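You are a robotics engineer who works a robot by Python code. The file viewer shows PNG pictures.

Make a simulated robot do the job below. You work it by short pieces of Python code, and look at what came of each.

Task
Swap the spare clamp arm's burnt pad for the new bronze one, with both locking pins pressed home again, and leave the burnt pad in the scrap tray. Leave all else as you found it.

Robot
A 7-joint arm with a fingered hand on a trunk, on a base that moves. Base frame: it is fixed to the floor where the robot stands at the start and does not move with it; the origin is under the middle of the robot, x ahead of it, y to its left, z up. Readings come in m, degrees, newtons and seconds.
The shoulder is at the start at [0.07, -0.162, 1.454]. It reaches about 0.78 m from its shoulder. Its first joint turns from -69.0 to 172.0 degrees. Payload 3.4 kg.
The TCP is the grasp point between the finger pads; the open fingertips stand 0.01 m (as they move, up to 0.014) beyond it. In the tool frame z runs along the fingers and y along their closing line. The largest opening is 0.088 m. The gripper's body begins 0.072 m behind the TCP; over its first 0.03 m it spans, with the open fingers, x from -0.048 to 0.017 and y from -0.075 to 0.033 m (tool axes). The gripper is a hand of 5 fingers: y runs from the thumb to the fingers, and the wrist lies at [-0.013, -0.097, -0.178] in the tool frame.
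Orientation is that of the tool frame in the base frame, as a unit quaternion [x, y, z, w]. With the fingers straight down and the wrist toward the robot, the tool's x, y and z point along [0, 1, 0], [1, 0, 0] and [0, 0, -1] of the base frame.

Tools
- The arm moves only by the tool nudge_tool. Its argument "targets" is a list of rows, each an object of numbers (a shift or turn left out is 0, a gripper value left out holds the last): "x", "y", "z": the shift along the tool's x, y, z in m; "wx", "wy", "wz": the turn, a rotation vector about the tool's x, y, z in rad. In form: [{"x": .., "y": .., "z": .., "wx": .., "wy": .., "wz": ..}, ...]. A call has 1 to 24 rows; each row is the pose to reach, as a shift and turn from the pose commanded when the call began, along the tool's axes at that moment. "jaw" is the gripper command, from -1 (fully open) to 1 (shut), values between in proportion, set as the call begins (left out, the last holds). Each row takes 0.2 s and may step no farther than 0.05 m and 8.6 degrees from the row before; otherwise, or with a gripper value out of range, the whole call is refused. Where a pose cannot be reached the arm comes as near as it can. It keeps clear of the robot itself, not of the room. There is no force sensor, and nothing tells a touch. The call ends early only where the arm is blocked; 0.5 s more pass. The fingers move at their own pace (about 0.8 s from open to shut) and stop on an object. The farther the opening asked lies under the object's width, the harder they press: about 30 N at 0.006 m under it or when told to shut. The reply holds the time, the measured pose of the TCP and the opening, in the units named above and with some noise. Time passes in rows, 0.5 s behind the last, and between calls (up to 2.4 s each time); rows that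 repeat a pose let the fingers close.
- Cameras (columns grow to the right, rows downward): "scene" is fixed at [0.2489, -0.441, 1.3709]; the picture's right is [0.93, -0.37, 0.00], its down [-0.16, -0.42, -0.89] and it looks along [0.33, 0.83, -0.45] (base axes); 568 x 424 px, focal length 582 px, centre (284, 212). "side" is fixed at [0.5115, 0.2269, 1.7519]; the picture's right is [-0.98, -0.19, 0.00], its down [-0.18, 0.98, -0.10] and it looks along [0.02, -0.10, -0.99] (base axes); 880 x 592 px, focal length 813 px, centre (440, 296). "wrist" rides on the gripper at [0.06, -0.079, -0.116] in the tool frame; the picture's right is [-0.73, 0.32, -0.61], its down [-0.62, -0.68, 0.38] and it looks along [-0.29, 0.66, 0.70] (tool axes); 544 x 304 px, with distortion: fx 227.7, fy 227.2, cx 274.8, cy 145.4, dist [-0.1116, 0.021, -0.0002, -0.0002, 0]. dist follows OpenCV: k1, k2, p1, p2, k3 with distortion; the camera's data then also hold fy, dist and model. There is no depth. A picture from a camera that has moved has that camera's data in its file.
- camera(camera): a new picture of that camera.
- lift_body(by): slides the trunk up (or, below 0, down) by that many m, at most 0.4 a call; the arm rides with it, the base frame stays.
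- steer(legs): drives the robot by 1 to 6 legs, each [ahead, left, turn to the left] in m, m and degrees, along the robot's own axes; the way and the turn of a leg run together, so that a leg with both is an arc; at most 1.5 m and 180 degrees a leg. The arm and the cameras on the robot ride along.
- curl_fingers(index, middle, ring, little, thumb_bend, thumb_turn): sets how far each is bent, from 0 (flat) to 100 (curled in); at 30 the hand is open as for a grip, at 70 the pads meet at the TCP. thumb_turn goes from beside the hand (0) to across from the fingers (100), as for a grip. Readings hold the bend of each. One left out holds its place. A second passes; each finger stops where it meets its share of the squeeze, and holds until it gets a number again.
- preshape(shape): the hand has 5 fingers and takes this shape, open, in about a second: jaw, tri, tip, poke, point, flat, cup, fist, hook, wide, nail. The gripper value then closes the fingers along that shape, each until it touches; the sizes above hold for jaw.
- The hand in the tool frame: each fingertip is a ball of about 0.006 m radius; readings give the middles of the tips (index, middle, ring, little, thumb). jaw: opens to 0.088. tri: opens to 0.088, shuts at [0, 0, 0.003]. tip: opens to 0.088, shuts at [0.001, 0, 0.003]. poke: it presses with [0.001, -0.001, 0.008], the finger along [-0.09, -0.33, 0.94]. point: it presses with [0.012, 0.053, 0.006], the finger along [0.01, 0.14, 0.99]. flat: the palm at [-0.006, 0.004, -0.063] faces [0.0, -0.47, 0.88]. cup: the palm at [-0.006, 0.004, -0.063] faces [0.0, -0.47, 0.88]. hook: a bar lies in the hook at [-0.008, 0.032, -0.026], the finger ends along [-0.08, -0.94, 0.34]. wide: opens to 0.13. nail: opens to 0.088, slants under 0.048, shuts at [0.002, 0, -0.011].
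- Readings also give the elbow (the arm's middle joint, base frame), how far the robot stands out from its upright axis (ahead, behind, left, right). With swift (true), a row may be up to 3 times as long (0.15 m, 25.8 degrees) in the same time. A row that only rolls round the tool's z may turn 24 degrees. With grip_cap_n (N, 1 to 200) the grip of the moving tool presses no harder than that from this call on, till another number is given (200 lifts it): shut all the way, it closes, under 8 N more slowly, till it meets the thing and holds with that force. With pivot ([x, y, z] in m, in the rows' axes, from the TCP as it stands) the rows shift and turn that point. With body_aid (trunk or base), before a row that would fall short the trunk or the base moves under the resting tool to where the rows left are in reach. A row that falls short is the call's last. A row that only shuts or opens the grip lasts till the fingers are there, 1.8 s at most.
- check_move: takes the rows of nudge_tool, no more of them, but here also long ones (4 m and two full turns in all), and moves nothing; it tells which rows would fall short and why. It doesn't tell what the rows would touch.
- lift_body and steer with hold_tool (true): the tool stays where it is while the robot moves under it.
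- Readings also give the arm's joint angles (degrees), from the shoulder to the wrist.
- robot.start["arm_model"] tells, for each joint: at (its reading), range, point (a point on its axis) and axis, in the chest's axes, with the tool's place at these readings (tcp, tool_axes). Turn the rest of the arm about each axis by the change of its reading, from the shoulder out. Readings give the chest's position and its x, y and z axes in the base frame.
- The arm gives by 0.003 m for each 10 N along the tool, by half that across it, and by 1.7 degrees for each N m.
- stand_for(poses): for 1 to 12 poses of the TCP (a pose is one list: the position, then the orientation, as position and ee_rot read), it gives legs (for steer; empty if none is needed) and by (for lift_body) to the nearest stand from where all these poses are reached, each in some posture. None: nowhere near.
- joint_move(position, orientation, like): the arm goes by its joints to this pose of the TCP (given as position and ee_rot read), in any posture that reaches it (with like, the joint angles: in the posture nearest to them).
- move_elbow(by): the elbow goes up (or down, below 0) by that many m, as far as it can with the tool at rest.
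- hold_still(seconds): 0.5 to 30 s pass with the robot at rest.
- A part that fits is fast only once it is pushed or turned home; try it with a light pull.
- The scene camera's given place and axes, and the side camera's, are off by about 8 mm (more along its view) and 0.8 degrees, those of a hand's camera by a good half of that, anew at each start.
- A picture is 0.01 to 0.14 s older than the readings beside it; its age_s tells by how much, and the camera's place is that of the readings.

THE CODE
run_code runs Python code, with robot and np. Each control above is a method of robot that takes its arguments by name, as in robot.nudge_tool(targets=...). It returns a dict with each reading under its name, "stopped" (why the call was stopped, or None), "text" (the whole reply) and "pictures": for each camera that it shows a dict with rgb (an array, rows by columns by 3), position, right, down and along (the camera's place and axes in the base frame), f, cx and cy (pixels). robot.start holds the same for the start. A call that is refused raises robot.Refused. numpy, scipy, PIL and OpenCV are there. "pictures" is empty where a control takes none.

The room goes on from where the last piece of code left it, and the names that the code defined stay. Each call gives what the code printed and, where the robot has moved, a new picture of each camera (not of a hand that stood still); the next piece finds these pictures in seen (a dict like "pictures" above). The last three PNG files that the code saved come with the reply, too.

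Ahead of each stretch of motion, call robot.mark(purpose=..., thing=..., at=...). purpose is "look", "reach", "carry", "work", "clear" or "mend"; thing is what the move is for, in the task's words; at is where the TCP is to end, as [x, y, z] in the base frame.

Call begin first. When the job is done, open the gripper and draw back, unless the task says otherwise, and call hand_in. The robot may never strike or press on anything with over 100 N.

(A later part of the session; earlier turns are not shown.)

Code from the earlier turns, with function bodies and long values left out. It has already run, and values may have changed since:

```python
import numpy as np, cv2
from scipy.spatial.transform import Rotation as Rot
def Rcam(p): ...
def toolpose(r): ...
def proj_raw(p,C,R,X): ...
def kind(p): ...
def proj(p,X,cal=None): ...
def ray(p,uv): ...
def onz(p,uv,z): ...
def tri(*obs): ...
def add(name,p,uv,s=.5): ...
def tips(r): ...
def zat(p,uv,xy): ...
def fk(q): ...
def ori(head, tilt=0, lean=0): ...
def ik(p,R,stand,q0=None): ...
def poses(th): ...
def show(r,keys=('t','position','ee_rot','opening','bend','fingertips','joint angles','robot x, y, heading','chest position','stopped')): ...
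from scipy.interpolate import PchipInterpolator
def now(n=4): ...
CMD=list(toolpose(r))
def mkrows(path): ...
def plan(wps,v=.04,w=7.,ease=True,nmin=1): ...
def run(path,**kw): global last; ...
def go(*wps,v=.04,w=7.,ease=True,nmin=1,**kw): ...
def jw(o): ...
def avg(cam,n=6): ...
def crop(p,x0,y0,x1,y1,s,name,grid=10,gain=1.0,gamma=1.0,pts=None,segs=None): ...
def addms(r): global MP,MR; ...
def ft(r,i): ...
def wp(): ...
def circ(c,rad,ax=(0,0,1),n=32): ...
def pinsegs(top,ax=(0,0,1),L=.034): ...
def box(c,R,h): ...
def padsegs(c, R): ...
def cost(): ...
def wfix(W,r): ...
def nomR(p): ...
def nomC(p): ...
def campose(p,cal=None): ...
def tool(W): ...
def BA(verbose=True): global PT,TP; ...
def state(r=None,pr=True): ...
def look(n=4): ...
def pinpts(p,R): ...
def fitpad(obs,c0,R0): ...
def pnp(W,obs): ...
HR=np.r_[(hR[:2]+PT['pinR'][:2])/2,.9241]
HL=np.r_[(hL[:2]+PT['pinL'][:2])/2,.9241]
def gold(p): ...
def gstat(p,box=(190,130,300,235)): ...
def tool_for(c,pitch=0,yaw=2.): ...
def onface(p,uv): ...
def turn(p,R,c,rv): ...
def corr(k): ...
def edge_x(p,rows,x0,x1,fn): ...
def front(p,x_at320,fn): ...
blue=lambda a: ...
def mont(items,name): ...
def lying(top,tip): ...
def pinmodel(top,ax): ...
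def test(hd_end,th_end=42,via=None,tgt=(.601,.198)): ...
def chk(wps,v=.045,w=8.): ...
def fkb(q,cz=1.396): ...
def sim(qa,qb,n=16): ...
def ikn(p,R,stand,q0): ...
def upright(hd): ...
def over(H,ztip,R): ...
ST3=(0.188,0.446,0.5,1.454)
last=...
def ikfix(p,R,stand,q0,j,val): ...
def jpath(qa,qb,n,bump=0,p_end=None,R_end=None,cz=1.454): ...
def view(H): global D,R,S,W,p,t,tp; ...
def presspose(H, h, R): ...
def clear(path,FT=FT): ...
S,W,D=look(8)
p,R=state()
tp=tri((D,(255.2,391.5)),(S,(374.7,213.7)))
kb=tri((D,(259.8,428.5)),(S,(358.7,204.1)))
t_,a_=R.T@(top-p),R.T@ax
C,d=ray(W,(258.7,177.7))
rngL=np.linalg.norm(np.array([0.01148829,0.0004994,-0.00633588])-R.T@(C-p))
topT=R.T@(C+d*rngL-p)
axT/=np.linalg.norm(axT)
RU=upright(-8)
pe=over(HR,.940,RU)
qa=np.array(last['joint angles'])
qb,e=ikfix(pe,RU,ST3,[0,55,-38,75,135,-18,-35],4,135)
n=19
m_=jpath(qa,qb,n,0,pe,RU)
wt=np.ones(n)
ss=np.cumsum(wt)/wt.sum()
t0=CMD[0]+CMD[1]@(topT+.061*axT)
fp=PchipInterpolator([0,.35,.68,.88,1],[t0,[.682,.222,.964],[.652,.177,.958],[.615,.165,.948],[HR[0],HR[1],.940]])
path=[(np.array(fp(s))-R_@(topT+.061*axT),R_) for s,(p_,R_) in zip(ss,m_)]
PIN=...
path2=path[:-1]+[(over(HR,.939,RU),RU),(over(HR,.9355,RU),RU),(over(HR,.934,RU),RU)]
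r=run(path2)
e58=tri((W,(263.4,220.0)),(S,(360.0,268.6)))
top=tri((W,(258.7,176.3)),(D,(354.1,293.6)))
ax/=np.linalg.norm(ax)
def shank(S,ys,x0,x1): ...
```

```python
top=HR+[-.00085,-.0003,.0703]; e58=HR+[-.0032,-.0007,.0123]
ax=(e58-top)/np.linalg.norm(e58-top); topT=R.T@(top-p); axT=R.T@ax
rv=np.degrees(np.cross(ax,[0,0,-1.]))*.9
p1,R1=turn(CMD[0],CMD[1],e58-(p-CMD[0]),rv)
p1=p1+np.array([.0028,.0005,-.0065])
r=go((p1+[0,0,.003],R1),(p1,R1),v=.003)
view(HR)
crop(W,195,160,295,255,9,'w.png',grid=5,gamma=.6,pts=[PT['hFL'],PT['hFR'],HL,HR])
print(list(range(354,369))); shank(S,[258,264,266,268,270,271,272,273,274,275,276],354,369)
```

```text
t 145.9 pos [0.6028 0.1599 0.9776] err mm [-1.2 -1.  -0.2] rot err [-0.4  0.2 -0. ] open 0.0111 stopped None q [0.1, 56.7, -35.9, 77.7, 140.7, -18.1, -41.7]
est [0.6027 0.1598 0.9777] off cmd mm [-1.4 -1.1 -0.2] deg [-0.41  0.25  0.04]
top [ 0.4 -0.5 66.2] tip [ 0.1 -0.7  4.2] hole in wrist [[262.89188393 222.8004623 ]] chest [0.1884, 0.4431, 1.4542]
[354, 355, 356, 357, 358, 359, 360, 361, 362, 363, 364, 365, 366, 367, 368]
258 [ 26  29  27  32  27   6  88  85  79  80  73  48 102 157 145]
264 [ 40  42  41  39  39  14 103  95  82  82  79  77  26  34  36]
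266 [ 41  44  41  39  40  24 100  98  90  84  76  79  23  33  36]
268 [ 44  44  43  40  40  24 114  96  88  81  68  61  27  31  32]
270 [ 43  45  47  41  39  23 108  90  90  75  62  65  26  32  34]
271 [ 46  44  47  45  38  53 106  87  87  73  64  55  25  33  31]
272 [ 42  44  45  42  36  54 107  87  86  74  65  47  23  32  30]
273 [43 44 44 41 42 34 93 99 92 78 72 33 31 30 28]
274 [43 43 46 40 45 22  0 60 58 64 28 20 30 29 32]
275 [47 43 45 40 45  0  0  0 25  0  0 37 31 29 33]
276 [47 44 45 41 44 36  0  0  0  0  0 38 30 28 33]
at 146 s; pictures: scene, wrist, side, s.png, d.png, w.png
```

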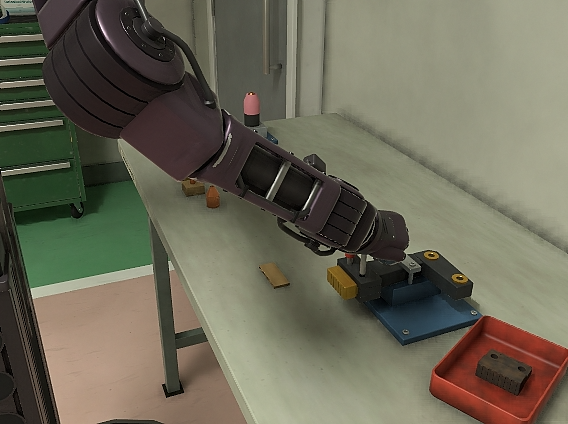

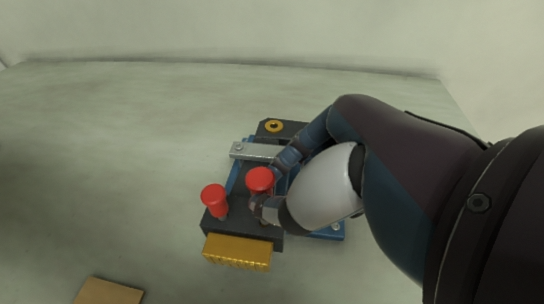

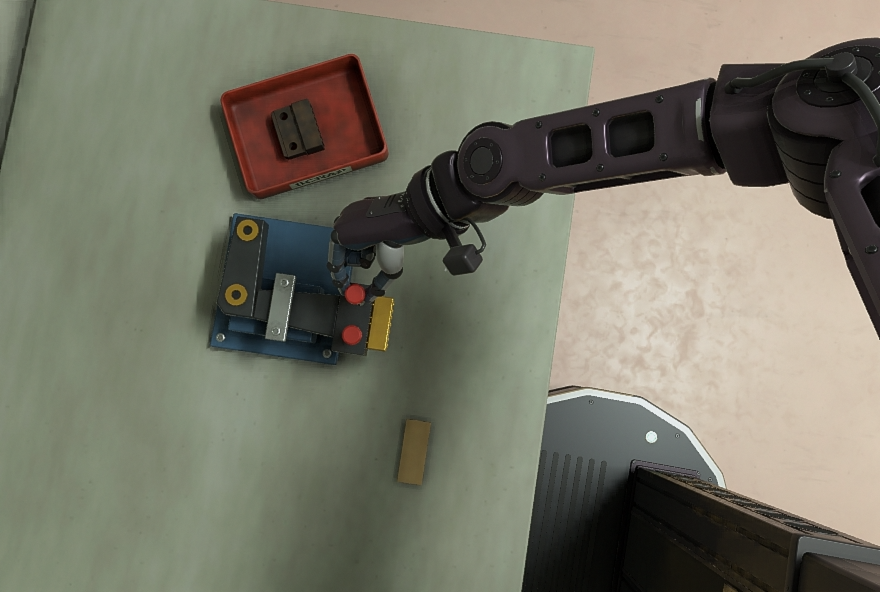

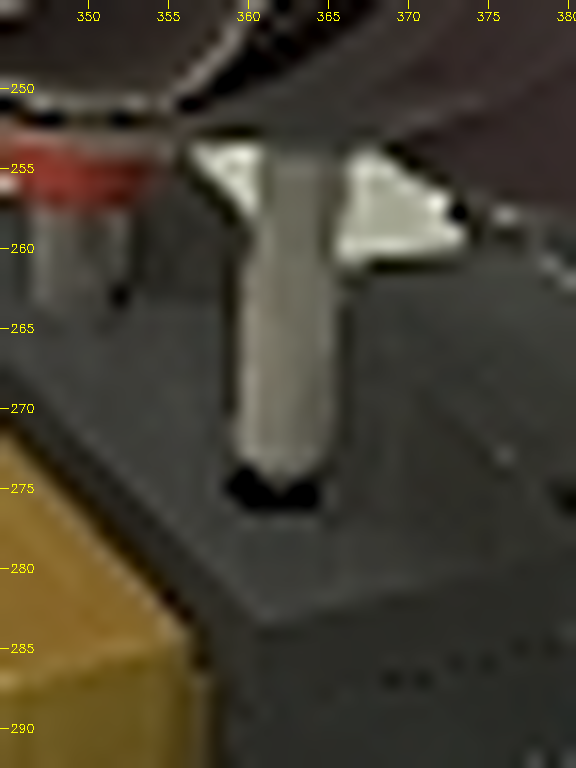

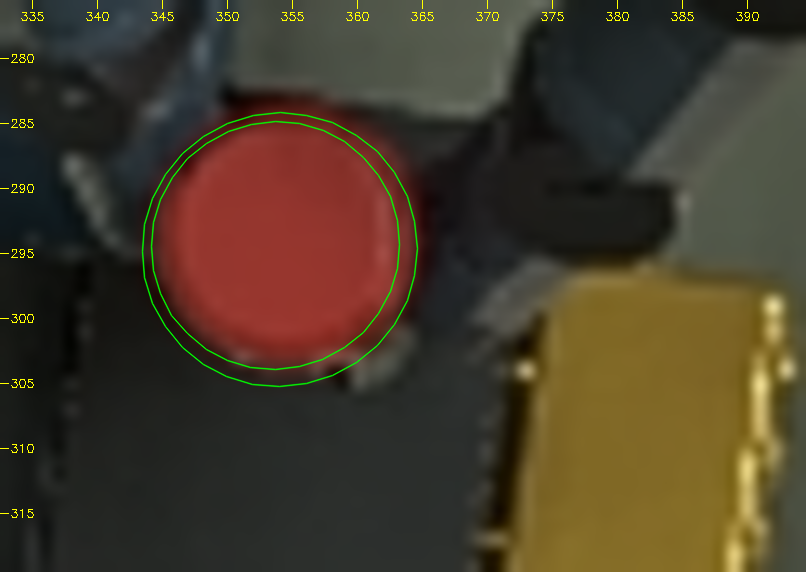

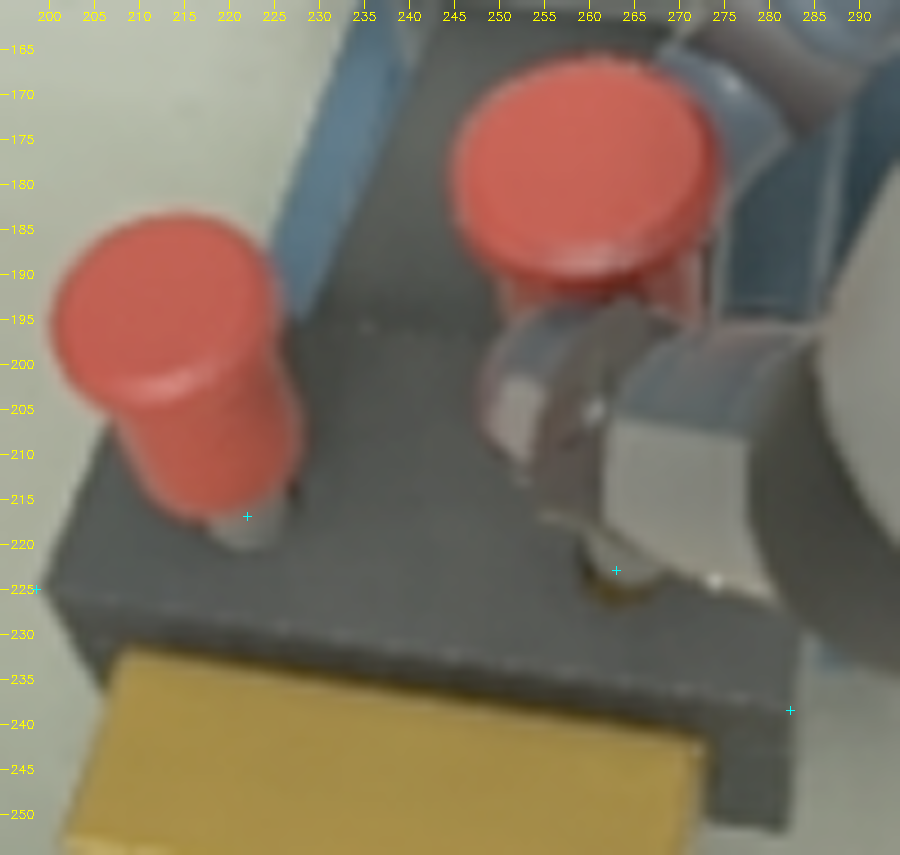

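```python
p0=CMD[0].copy(); R1=CMD[1]
robot.mark(purpose='work',thing='second locking pin',at=[float(x) for x in p0+[0,0,-.027]])
r=run([(p0+[-.0002,.0009,-.001],R1),(p0+[-.0002,.0009,-.003],R1),(p0+[-.0002,.0009,-.0055],R1),(p0+[-.0002,.0009,-.008],R1),(p0+[-.0002,.0009,-.010],R1)])
view(HR)
print(list(range(354,369))); shank(S,[264,266,268,270,272,274,275,276],354,369)
```

```text
t 147.0 pos [0.603  0.16   0.9681] err mm [-0.8 -1.8  0.3] rot err [-0.4  0.2 -0. ] open 0.0111 stopped None q [0.6, 54.5, -35.3, 74.9, 140.1, -19.5, -42.9]
est [0.6032 0.1602 0.9681] off cmd mm [-0.6 -1.6  0.3] deg [-0.31  0.19 -0.05]
top [ 0.9 -0.1 56.7] tip [ 0.7 -0.1 -5.3] hole in wrist [[262.70545501 218.28816333]] chest [0.1884, 0.4432, 1.4542]
[354, 355, 356, 357, 358, 359, 360, 361, 362, 363, 364, 365, 366, 367, 368]
264 [38 39 42 39 38 34 40 91 81 79 74 66 39 31 36]
266 [41 42 41 41 38 27 87 90 77 75 70 60 38 32 34]
268 [43 43 42 41 38 26 95 92 77 75 62 57 29 33 33]
270 [ 46  45  46  40  37  25 108  86  75  68  55  46  30  30  30]
272 [41 42 40 39 34 54 96 78 70 64 50 41 22 25 25]
274 [41 40 40 37 37 32 84 75 69 57 45 16 26 26 25]
275 [43 41 42 37 31 48 75 64 56 48 39 20 18 25 22]
276 [44 41 43 39 35 58 75 64 54 45 35 23 20 25 33]
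at 147 s; pictures: scene, wrist, side, s.png, w.png, d.png
```

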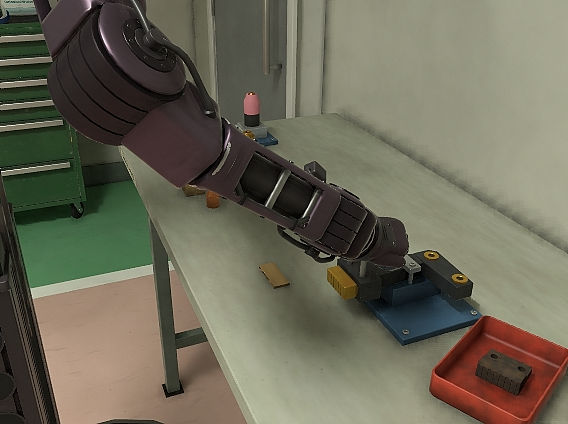

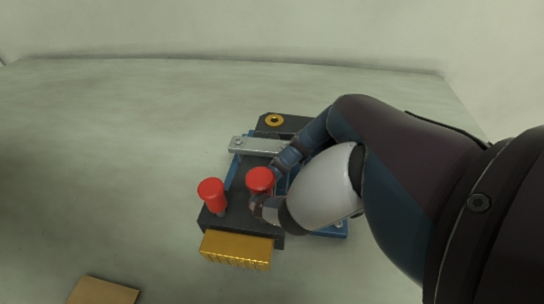

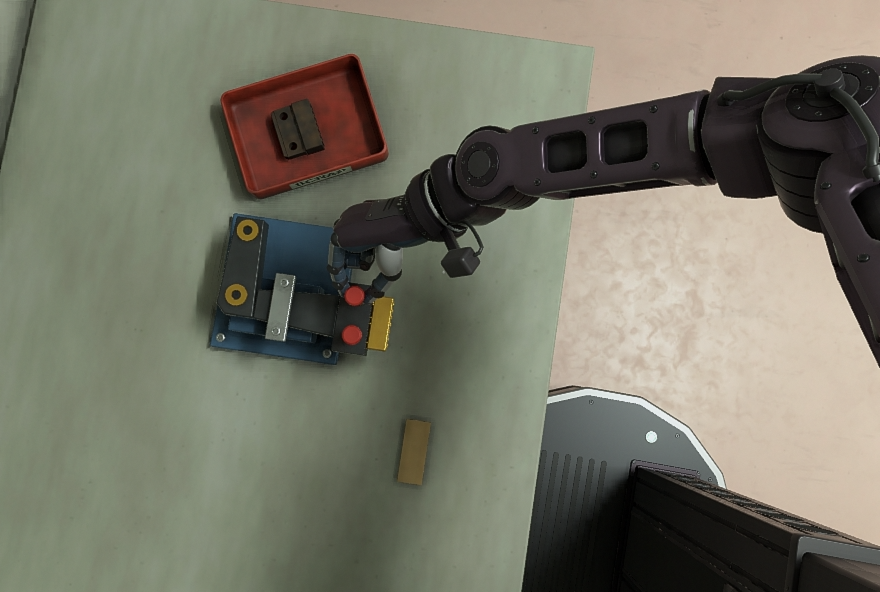

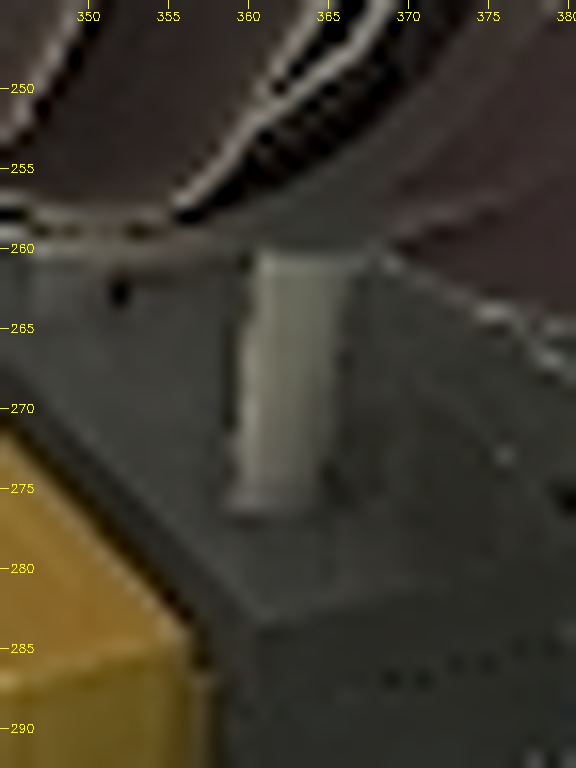

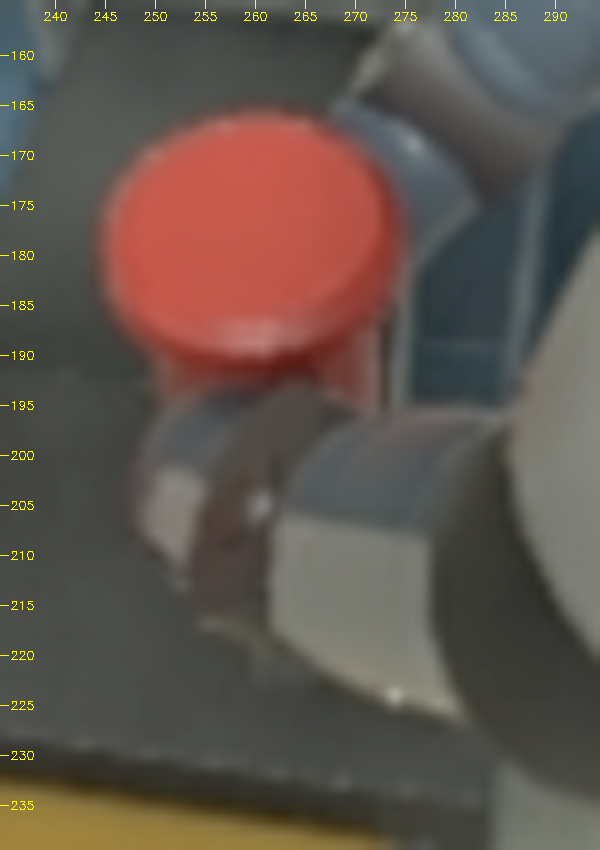

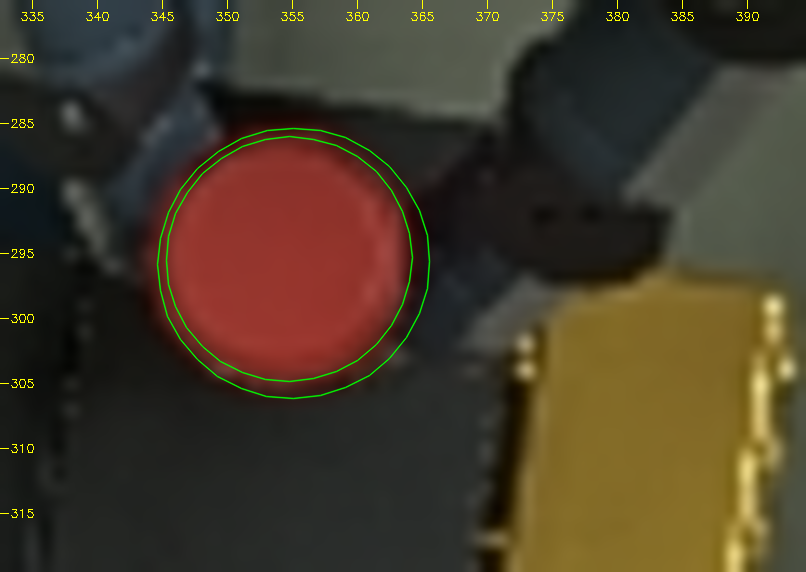

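```python
p0=CMD[0].copy(); R1=CMD[1]
r=go((p0+[-.0006,.0002,-.004],R1),(p0+[-.0006,.0003,-.0185],R1),v=.0035)
view(HR); print(front(D,390,blue))
crop(W,195,150,295,245,9,'w.png',grid=5,gamma=.6,pts=[PT['hFL'],PT['hFR'],HL,HR])
```

```text
t 149.1 pos [0.6027 0.1598 0.9516] err mm [-0.5 -2.3  2.3] rot err [-0.1  0.1 -0.1] open 0.0116 stopped None q [0.9, 50.8, -33.5, 69.8, 139.6, -22.5, -46.0]
est [0.6031 0.16   0.9516] off cmd mm [-0.1 -2.1  2.3] deg [-0.25 -0.01 -0.02]
top [ 0.7 -0.4 40.2] tip [  0.7  -0.3 -21.8] hole in wrist [[261.27506615 208.00339868]] chest [0.1887, 0.4441, 1.4532]
[-1.84000e-01  3.89938e+02]
at 149 s; pictures: scene, wrist, side, s.png, d.png, w.png
```

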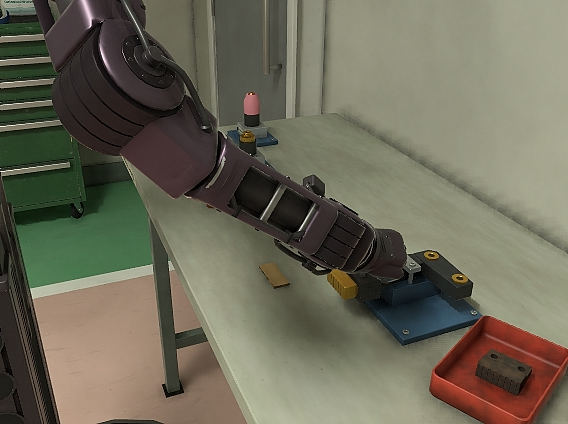

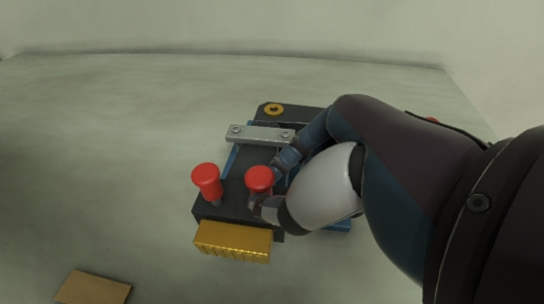

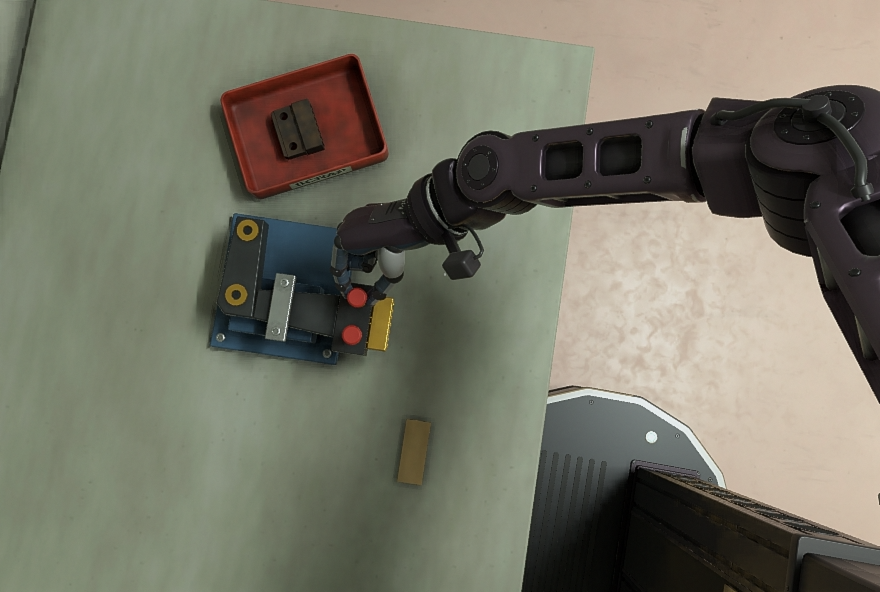

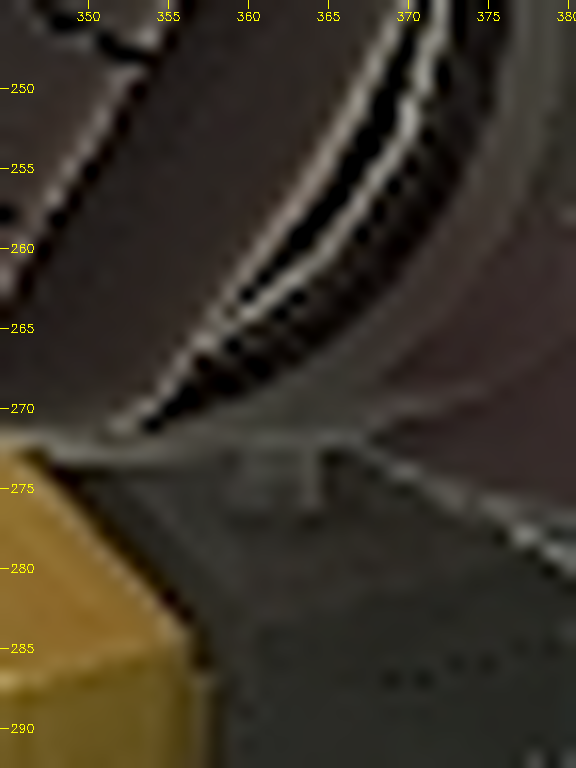

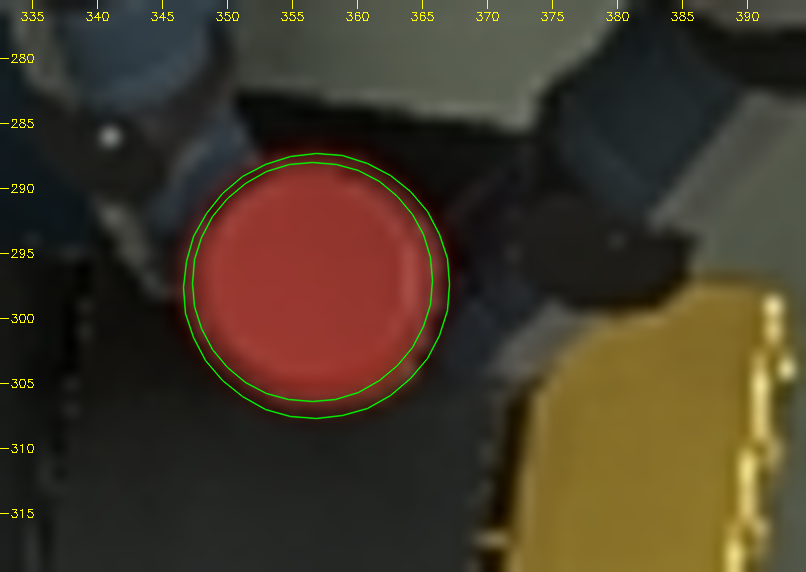

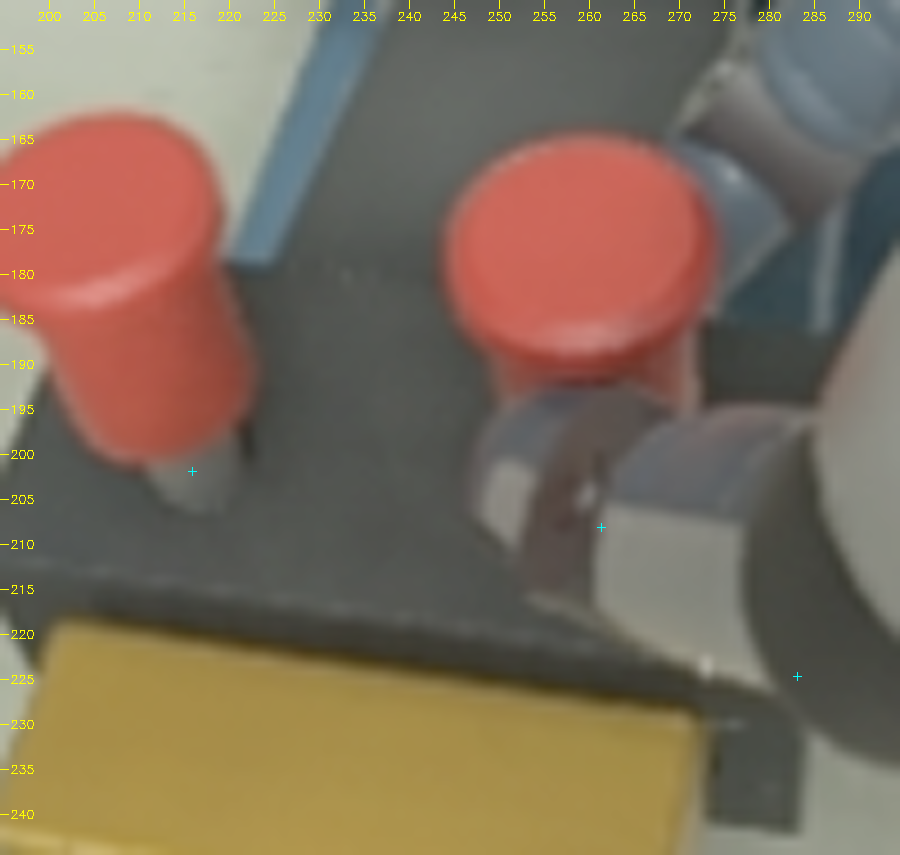

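```python
PK=np.array([.001,-.001,.008]); fdir=np.array([-.09,-.33,.94])
qa=np.array(last['joint angles'])
def pokepose(H,h,R): return np.array([H[0],H[1],H[2]+h])-R@(PK-.006*fdir)+[0,0,.006]
for hd,tl,ln in [(0,8,12),(0,12,15),(10,10,14),(-8,12,14),(20,10,14)]:
    Rp=ori(hd,tl,ln); pa=pokepose(HR,.058,Rp)
    p0,R0=CMD
    path=[(p0+[0,0,.001],R0),(p0+[0,0,.004],R0),(p0+[0,0,.02],R0)]
    sv=list(CMD); CMD[0]=path[-1][0]; path+=plan([(p0+[0,0,.034],None),(pa,Rp)],v=.02,w=6.5); CMD[0],CMD[1]=sv
    ex=[(pokepose(HR,.02,Rp),Rp),(pokepose(HR,.05,Rp),Rp),(pokepose(HL,.05,Rp),Rp),(pokepose(HL,.02,Rp),Rp)]
    r=robot.check_move(targets=mkrows(path+ex))
    q,e=ikn(pa,Rp,ST3,[5,45,-40,90,145,15,-80])
    print((hd,tl,ln),len(path),np.round(Rp@fdir,2),q.round(),round(e,4),r['text'][:160].split('\n')[0])
```

```text
(0, 8, 12) 12 [-0.13  0.05 -0.99] [  6.  64. -53. 101. 162.  26. -83.] 0.0 every row is in reach
(0, 12, 15) 11 [-0.08  0.12 -0.99] [ -2.  62. -44.  99. 154.  20. -77.] 0.0 every row is in reach
(10, 10, 14) 12 [-0.11  0.07 -0.99] [  4.  65. -50.  96. 155.  11. -81.] 0.0 every row is in reach
(-8, 12, 14) 11 [-0.08  0.13 -0.99] [ -2.  61. -44. 102. 158.  30. -77.] 0.0 every row is in reach
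(20, 10, 14) 12 [-0.12  0.05 -0.99] [  8.  65. -52.  91. 152.  -1. -83.] 0.0 every row is in reach
at 149 s; pictures: scene, wrist, side
```

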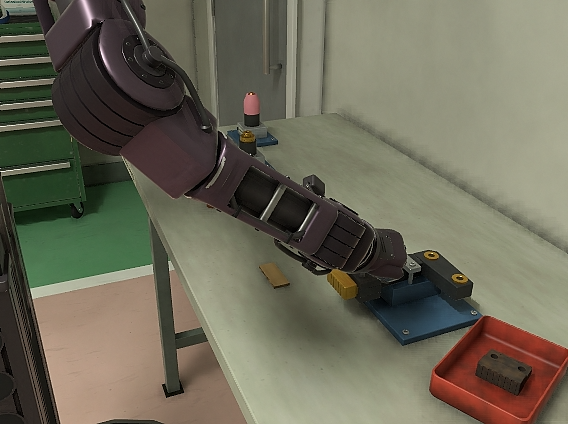

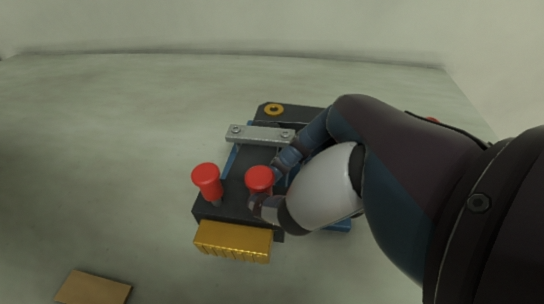

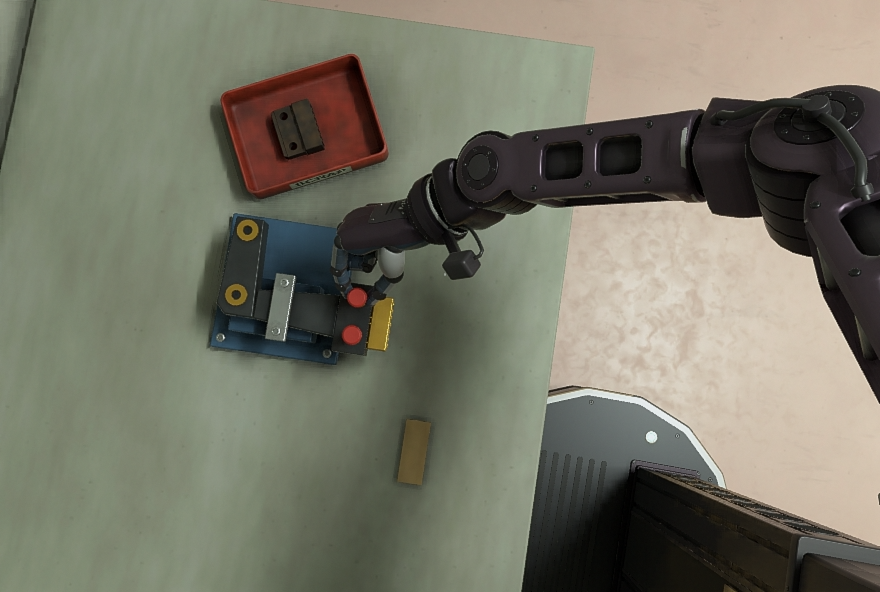

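```python
Rp=ori(-4,11,15); pa=pokepose(HR,.056,Rp)
p0,R0=CMD
path=[(p0+[0,0,.0015],R0),(p0+[0,0,.004],R0),(p0+[0,0,.018],R0)]
sv=list(CMD); CMD[0]=path[-1][0]; path+=plan([(p0+[0,0,.03],Rot.from_matrix(R0).as_matrix()),(pa,Rp)],v=.02,w=6.5); CMD[0],CMD[1]=sv
c=robot.check_move(targets=mkrows(path+[(pokepose(HR,.02,Rp),Rp)])); print(c['text'][:60])
if 'every row' in c['text']:
    robot.mark(purpose='reach',thing='second locking pin',at=[float(x) for x in pa])
    r=run(path,jaw=jw(.04))
    r=robot.preshape(shape='poke'); last=r; show(r)
    S,W,D=look(8); p,R=state(); print(np.round(tips(last)-HR,4))
    tipc=tips(last)[0]
    crop(S,330,205,390,290,10,'s.png',grid=5,gamma=.8,segs=pinsegs(HR+[0,0,.0405]),pts=[tipc])
    crop(W,200,130,320,250,7,'w.png',gamma=.7,segs=pinsegs(HR+[0,0,.0405])+pinsegs(HL+[0,0,.039]),pts=[tipc])
    crop(D,325,270,405,355,10,'d.png',grid=5,pts=[tipc])
```

```text
every row is in reach
fingertips at the last pose, as now be
t 151.9 pos [0.599  0.1616 0.9875] err mm [-1.2 -1.7 -0.3] rot err [-0.4 -0.  -0.3] open 0.0399 stopped None q [17.8, 66.6, -72.5, 101.2, 145.4, 33.3, -57.0]
t : 153.5
position : [0.599, 0.1615, 0.9876]
ee_rot : [0.732, 0.662, 0.156, 0.032]
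opening : 0.0
bend : [68.0, 89.0, 91.0, 92.0, 100.0, 93.0]
fingertips : [[0.0021, 0.0037, 0.0036], [-0.0079, -0.0036, -0.035], [-0.0212, -0.006, -0.0413], [-0.0326, -0.0079, -0.0471], [0.0091, 0.002, -0.0311]]
joint angles : [17.7, 66.6, -72.4, 101.2, 145.4, 33.3, -56.9]
robot x, y, heading : [0.1867, 0.4483, 0.4]
chest position : [0.1893, 0.4444, 1.4531]
stopped : None
est [0.5988 0.1617 0.988 ] off cmd mm [-1.4 -1.6  0.2] deg [-0.33  0.13 -0.13]
[[ 0.0018 -0.0014  0.0614]
 [-0.0164 -0.0164  0.0943]
 [-0.0214 -0.0302  0.0972]
 [-0.0257 -0.042   0.1001]
 [-0.0087  0.0002  0.0952]]
at 153 s; pictures: scene, wrist, side, s.png, w.png, d.png
```

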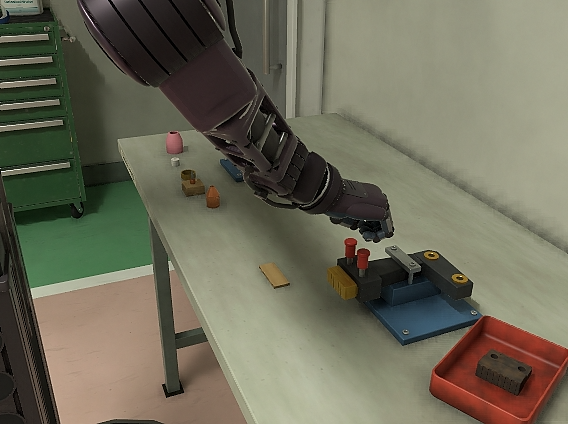

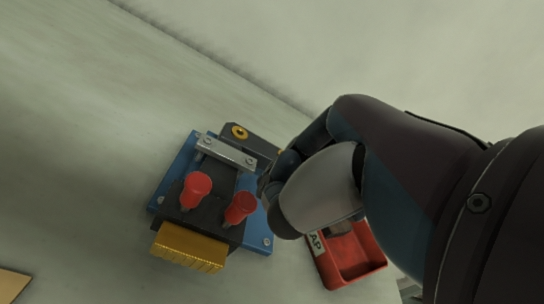

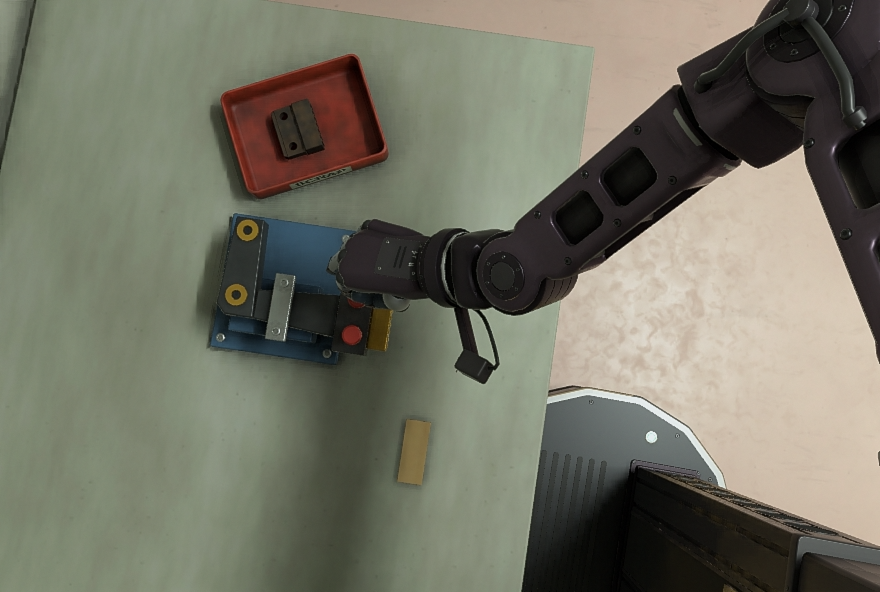

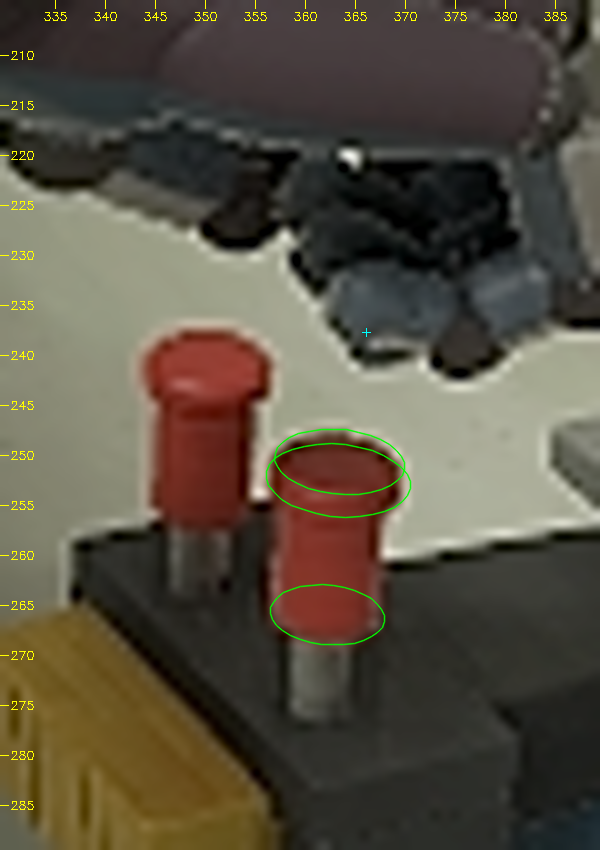

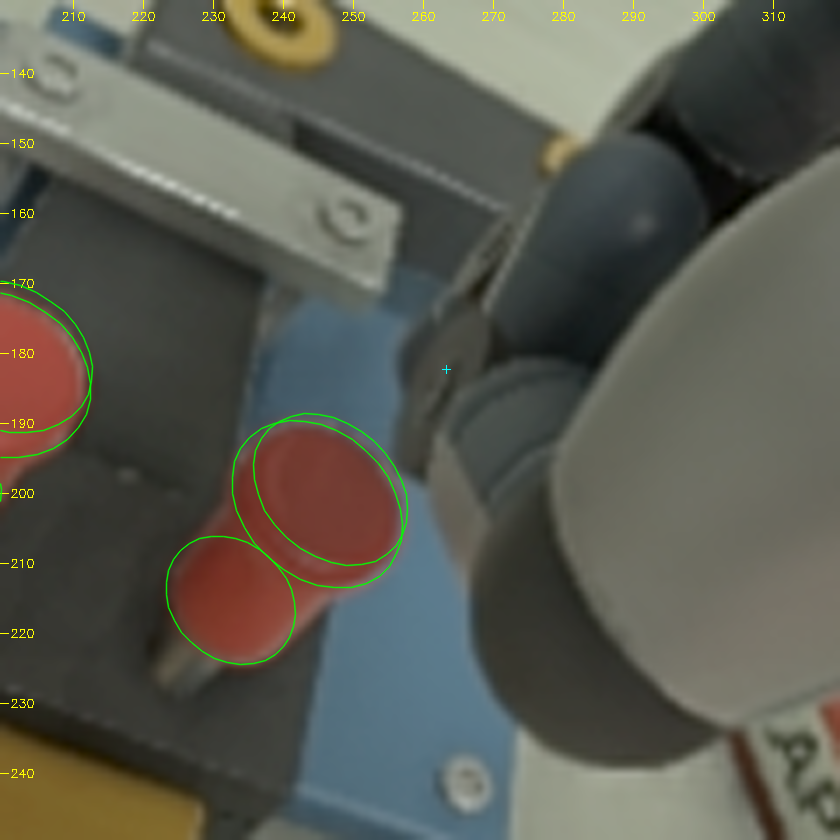

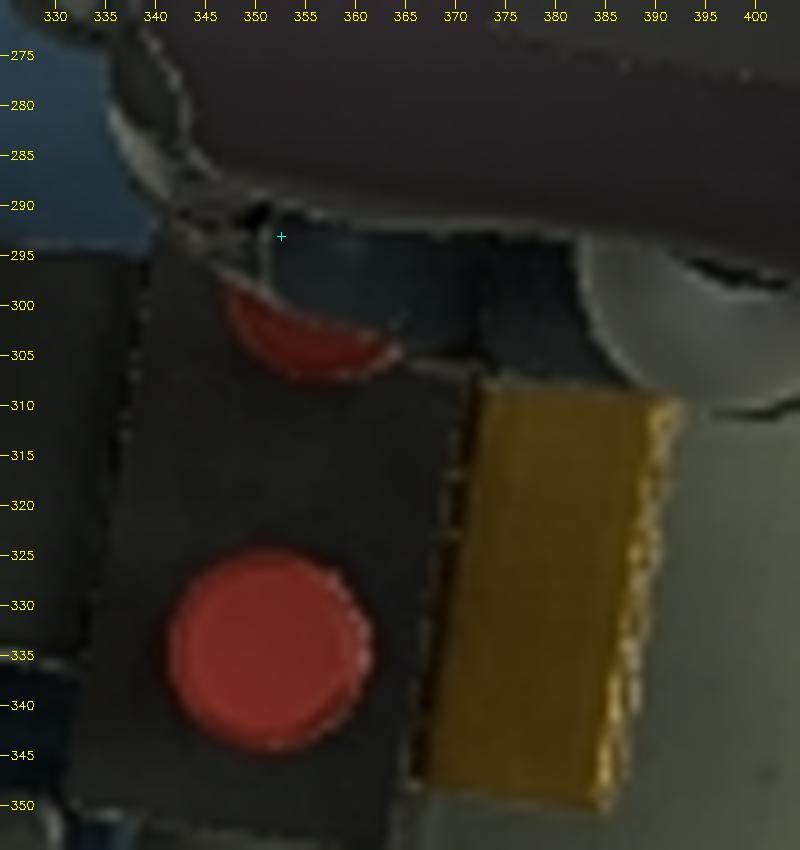

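```python
p0=CMD[0].copy(); R1=CMD[1]
robot.mark(purpose='work',thing='second locking pin',at=[float(x) for x in pokepose(HR,.0255,Rp)])
r=go((p0+[-.0008,.0018,-.012],R1),(p0+[-.0006,.002,-.024],R1),v=.005)
def view2(H):
    global S,W,D,p,R
    S,W,D=look(8); p,R=state(); print('tip',np.round((tips(last)[0]-H)*1000,1),last['fingertips'][0],last['bend'],'chest',last['chest position'])
    tipc=tips(last)[0]
    crop(S,330,225,390,290,12,'s.png',grid=5,gamma=.8,pts=[tipc])
    crop(W,190,130,320,250,7,'w.png',gamma=.7,segs=circ(HR,.0075)+circ(HL,.0075),pts=[tipc])
view2(HR)
```

```text
t 155.3 pos [0.5976 0.1638 0.9666] err mm [-2.  -1.5  2.8] rot err [-0.2 -0.2 -0.3] open 0.0 stopped None q [16.1, 63.3, -71.6, 96.3, 140.9, 32.0, -53.8]
est [0.5978 0.1641 0.9668] off cmd mm [-1.8 -1.2  3. ] deg [-0.32 -0.09 -0.25]
tip [-3.9  2.2 41.2] [0.0032, -0.0004, 0.0019] [71.0, 93.0, 95.0, 96.0, 100.0, 100.0] chest [0.1869, 0.4449, 1.4542]
at 155 s; pictures: scene, wrist, side, s.png, w.png
```

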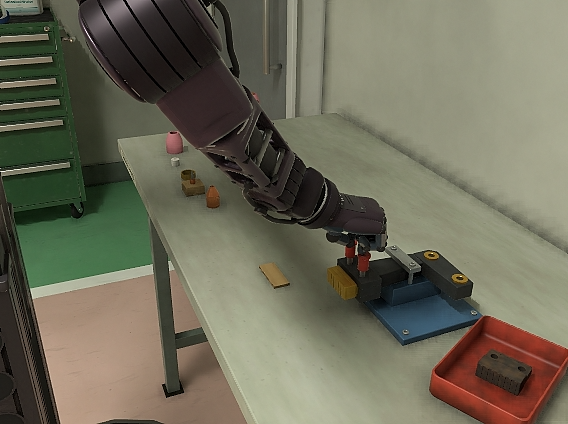

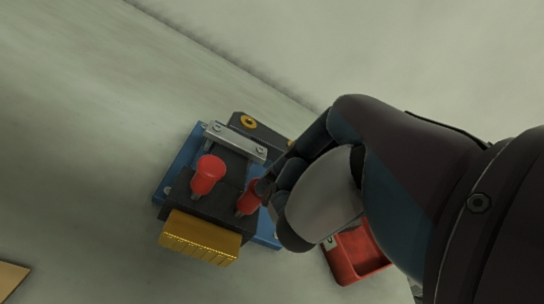

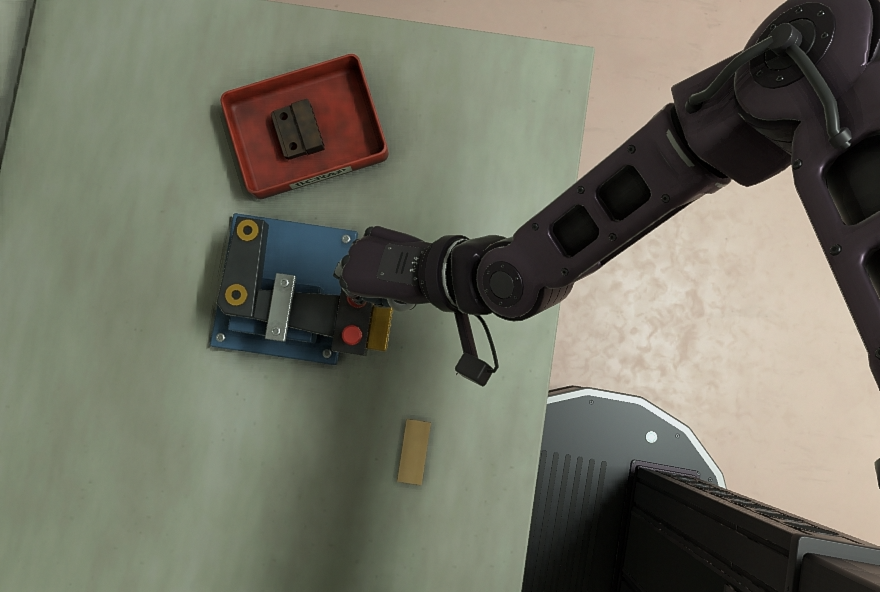

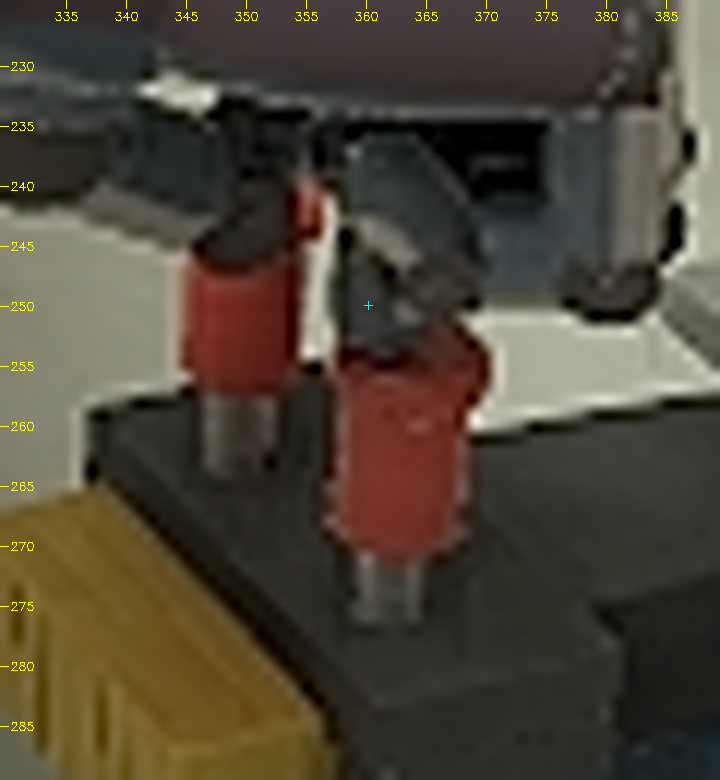

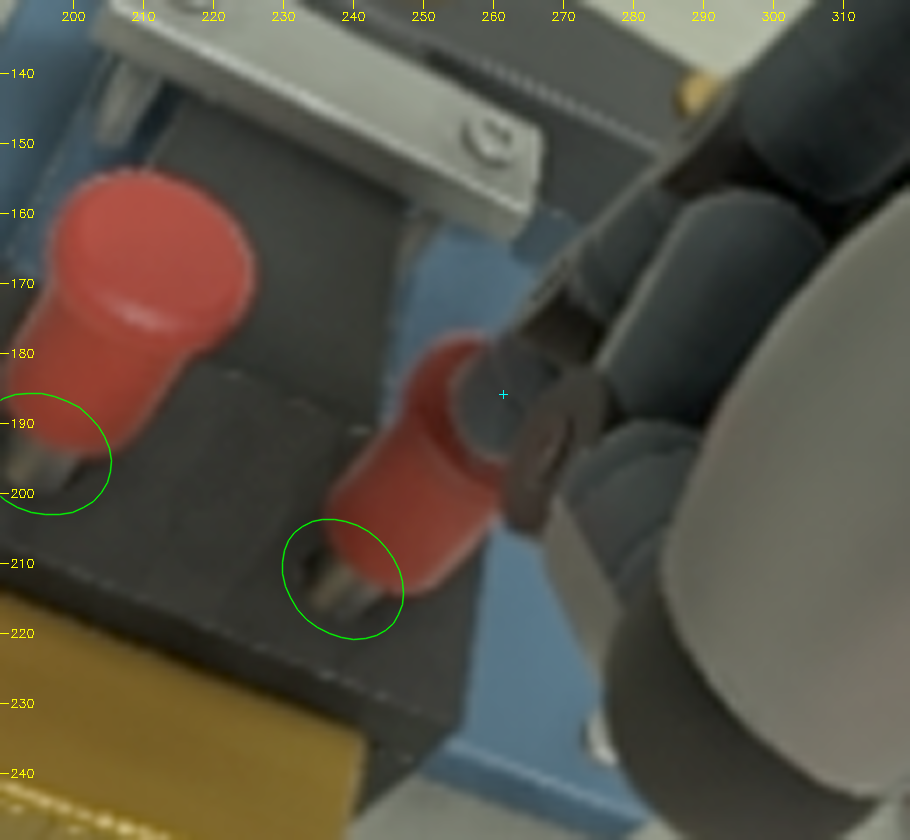

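```python
p0=CMD[0].copy(); R1=CMD[1]
r=go((p0+[.002,-.0005,-.0125],R1),v=.0035)
view2(HR)
```

```text
t 156.8 pos [0.5999 0.1638 0.9542] err mm [-1.7 -1.   2.9] rot err [-0.2 -0.2 -0.2] open 0.0 stopped None q [15.5, 61.4, -71.0, 93.1, 138.5, 30.7, -52.0]
est [0.5992 0.1634 0.9559] off cmd mm [-2.4 -1.3  4.6] deg [-0.3  -0.16 -0.21]
tip [-1.6  2.2 28.8] [0.0032, -0.0004, 0.0019] [71.0, 93.0, 95.0, 96.0, 100.0, 100.0] chest [0.1875, 0.4456, 1.4533]
at 157 s; pictures: scene, wrist, side, s.png, w.png
```

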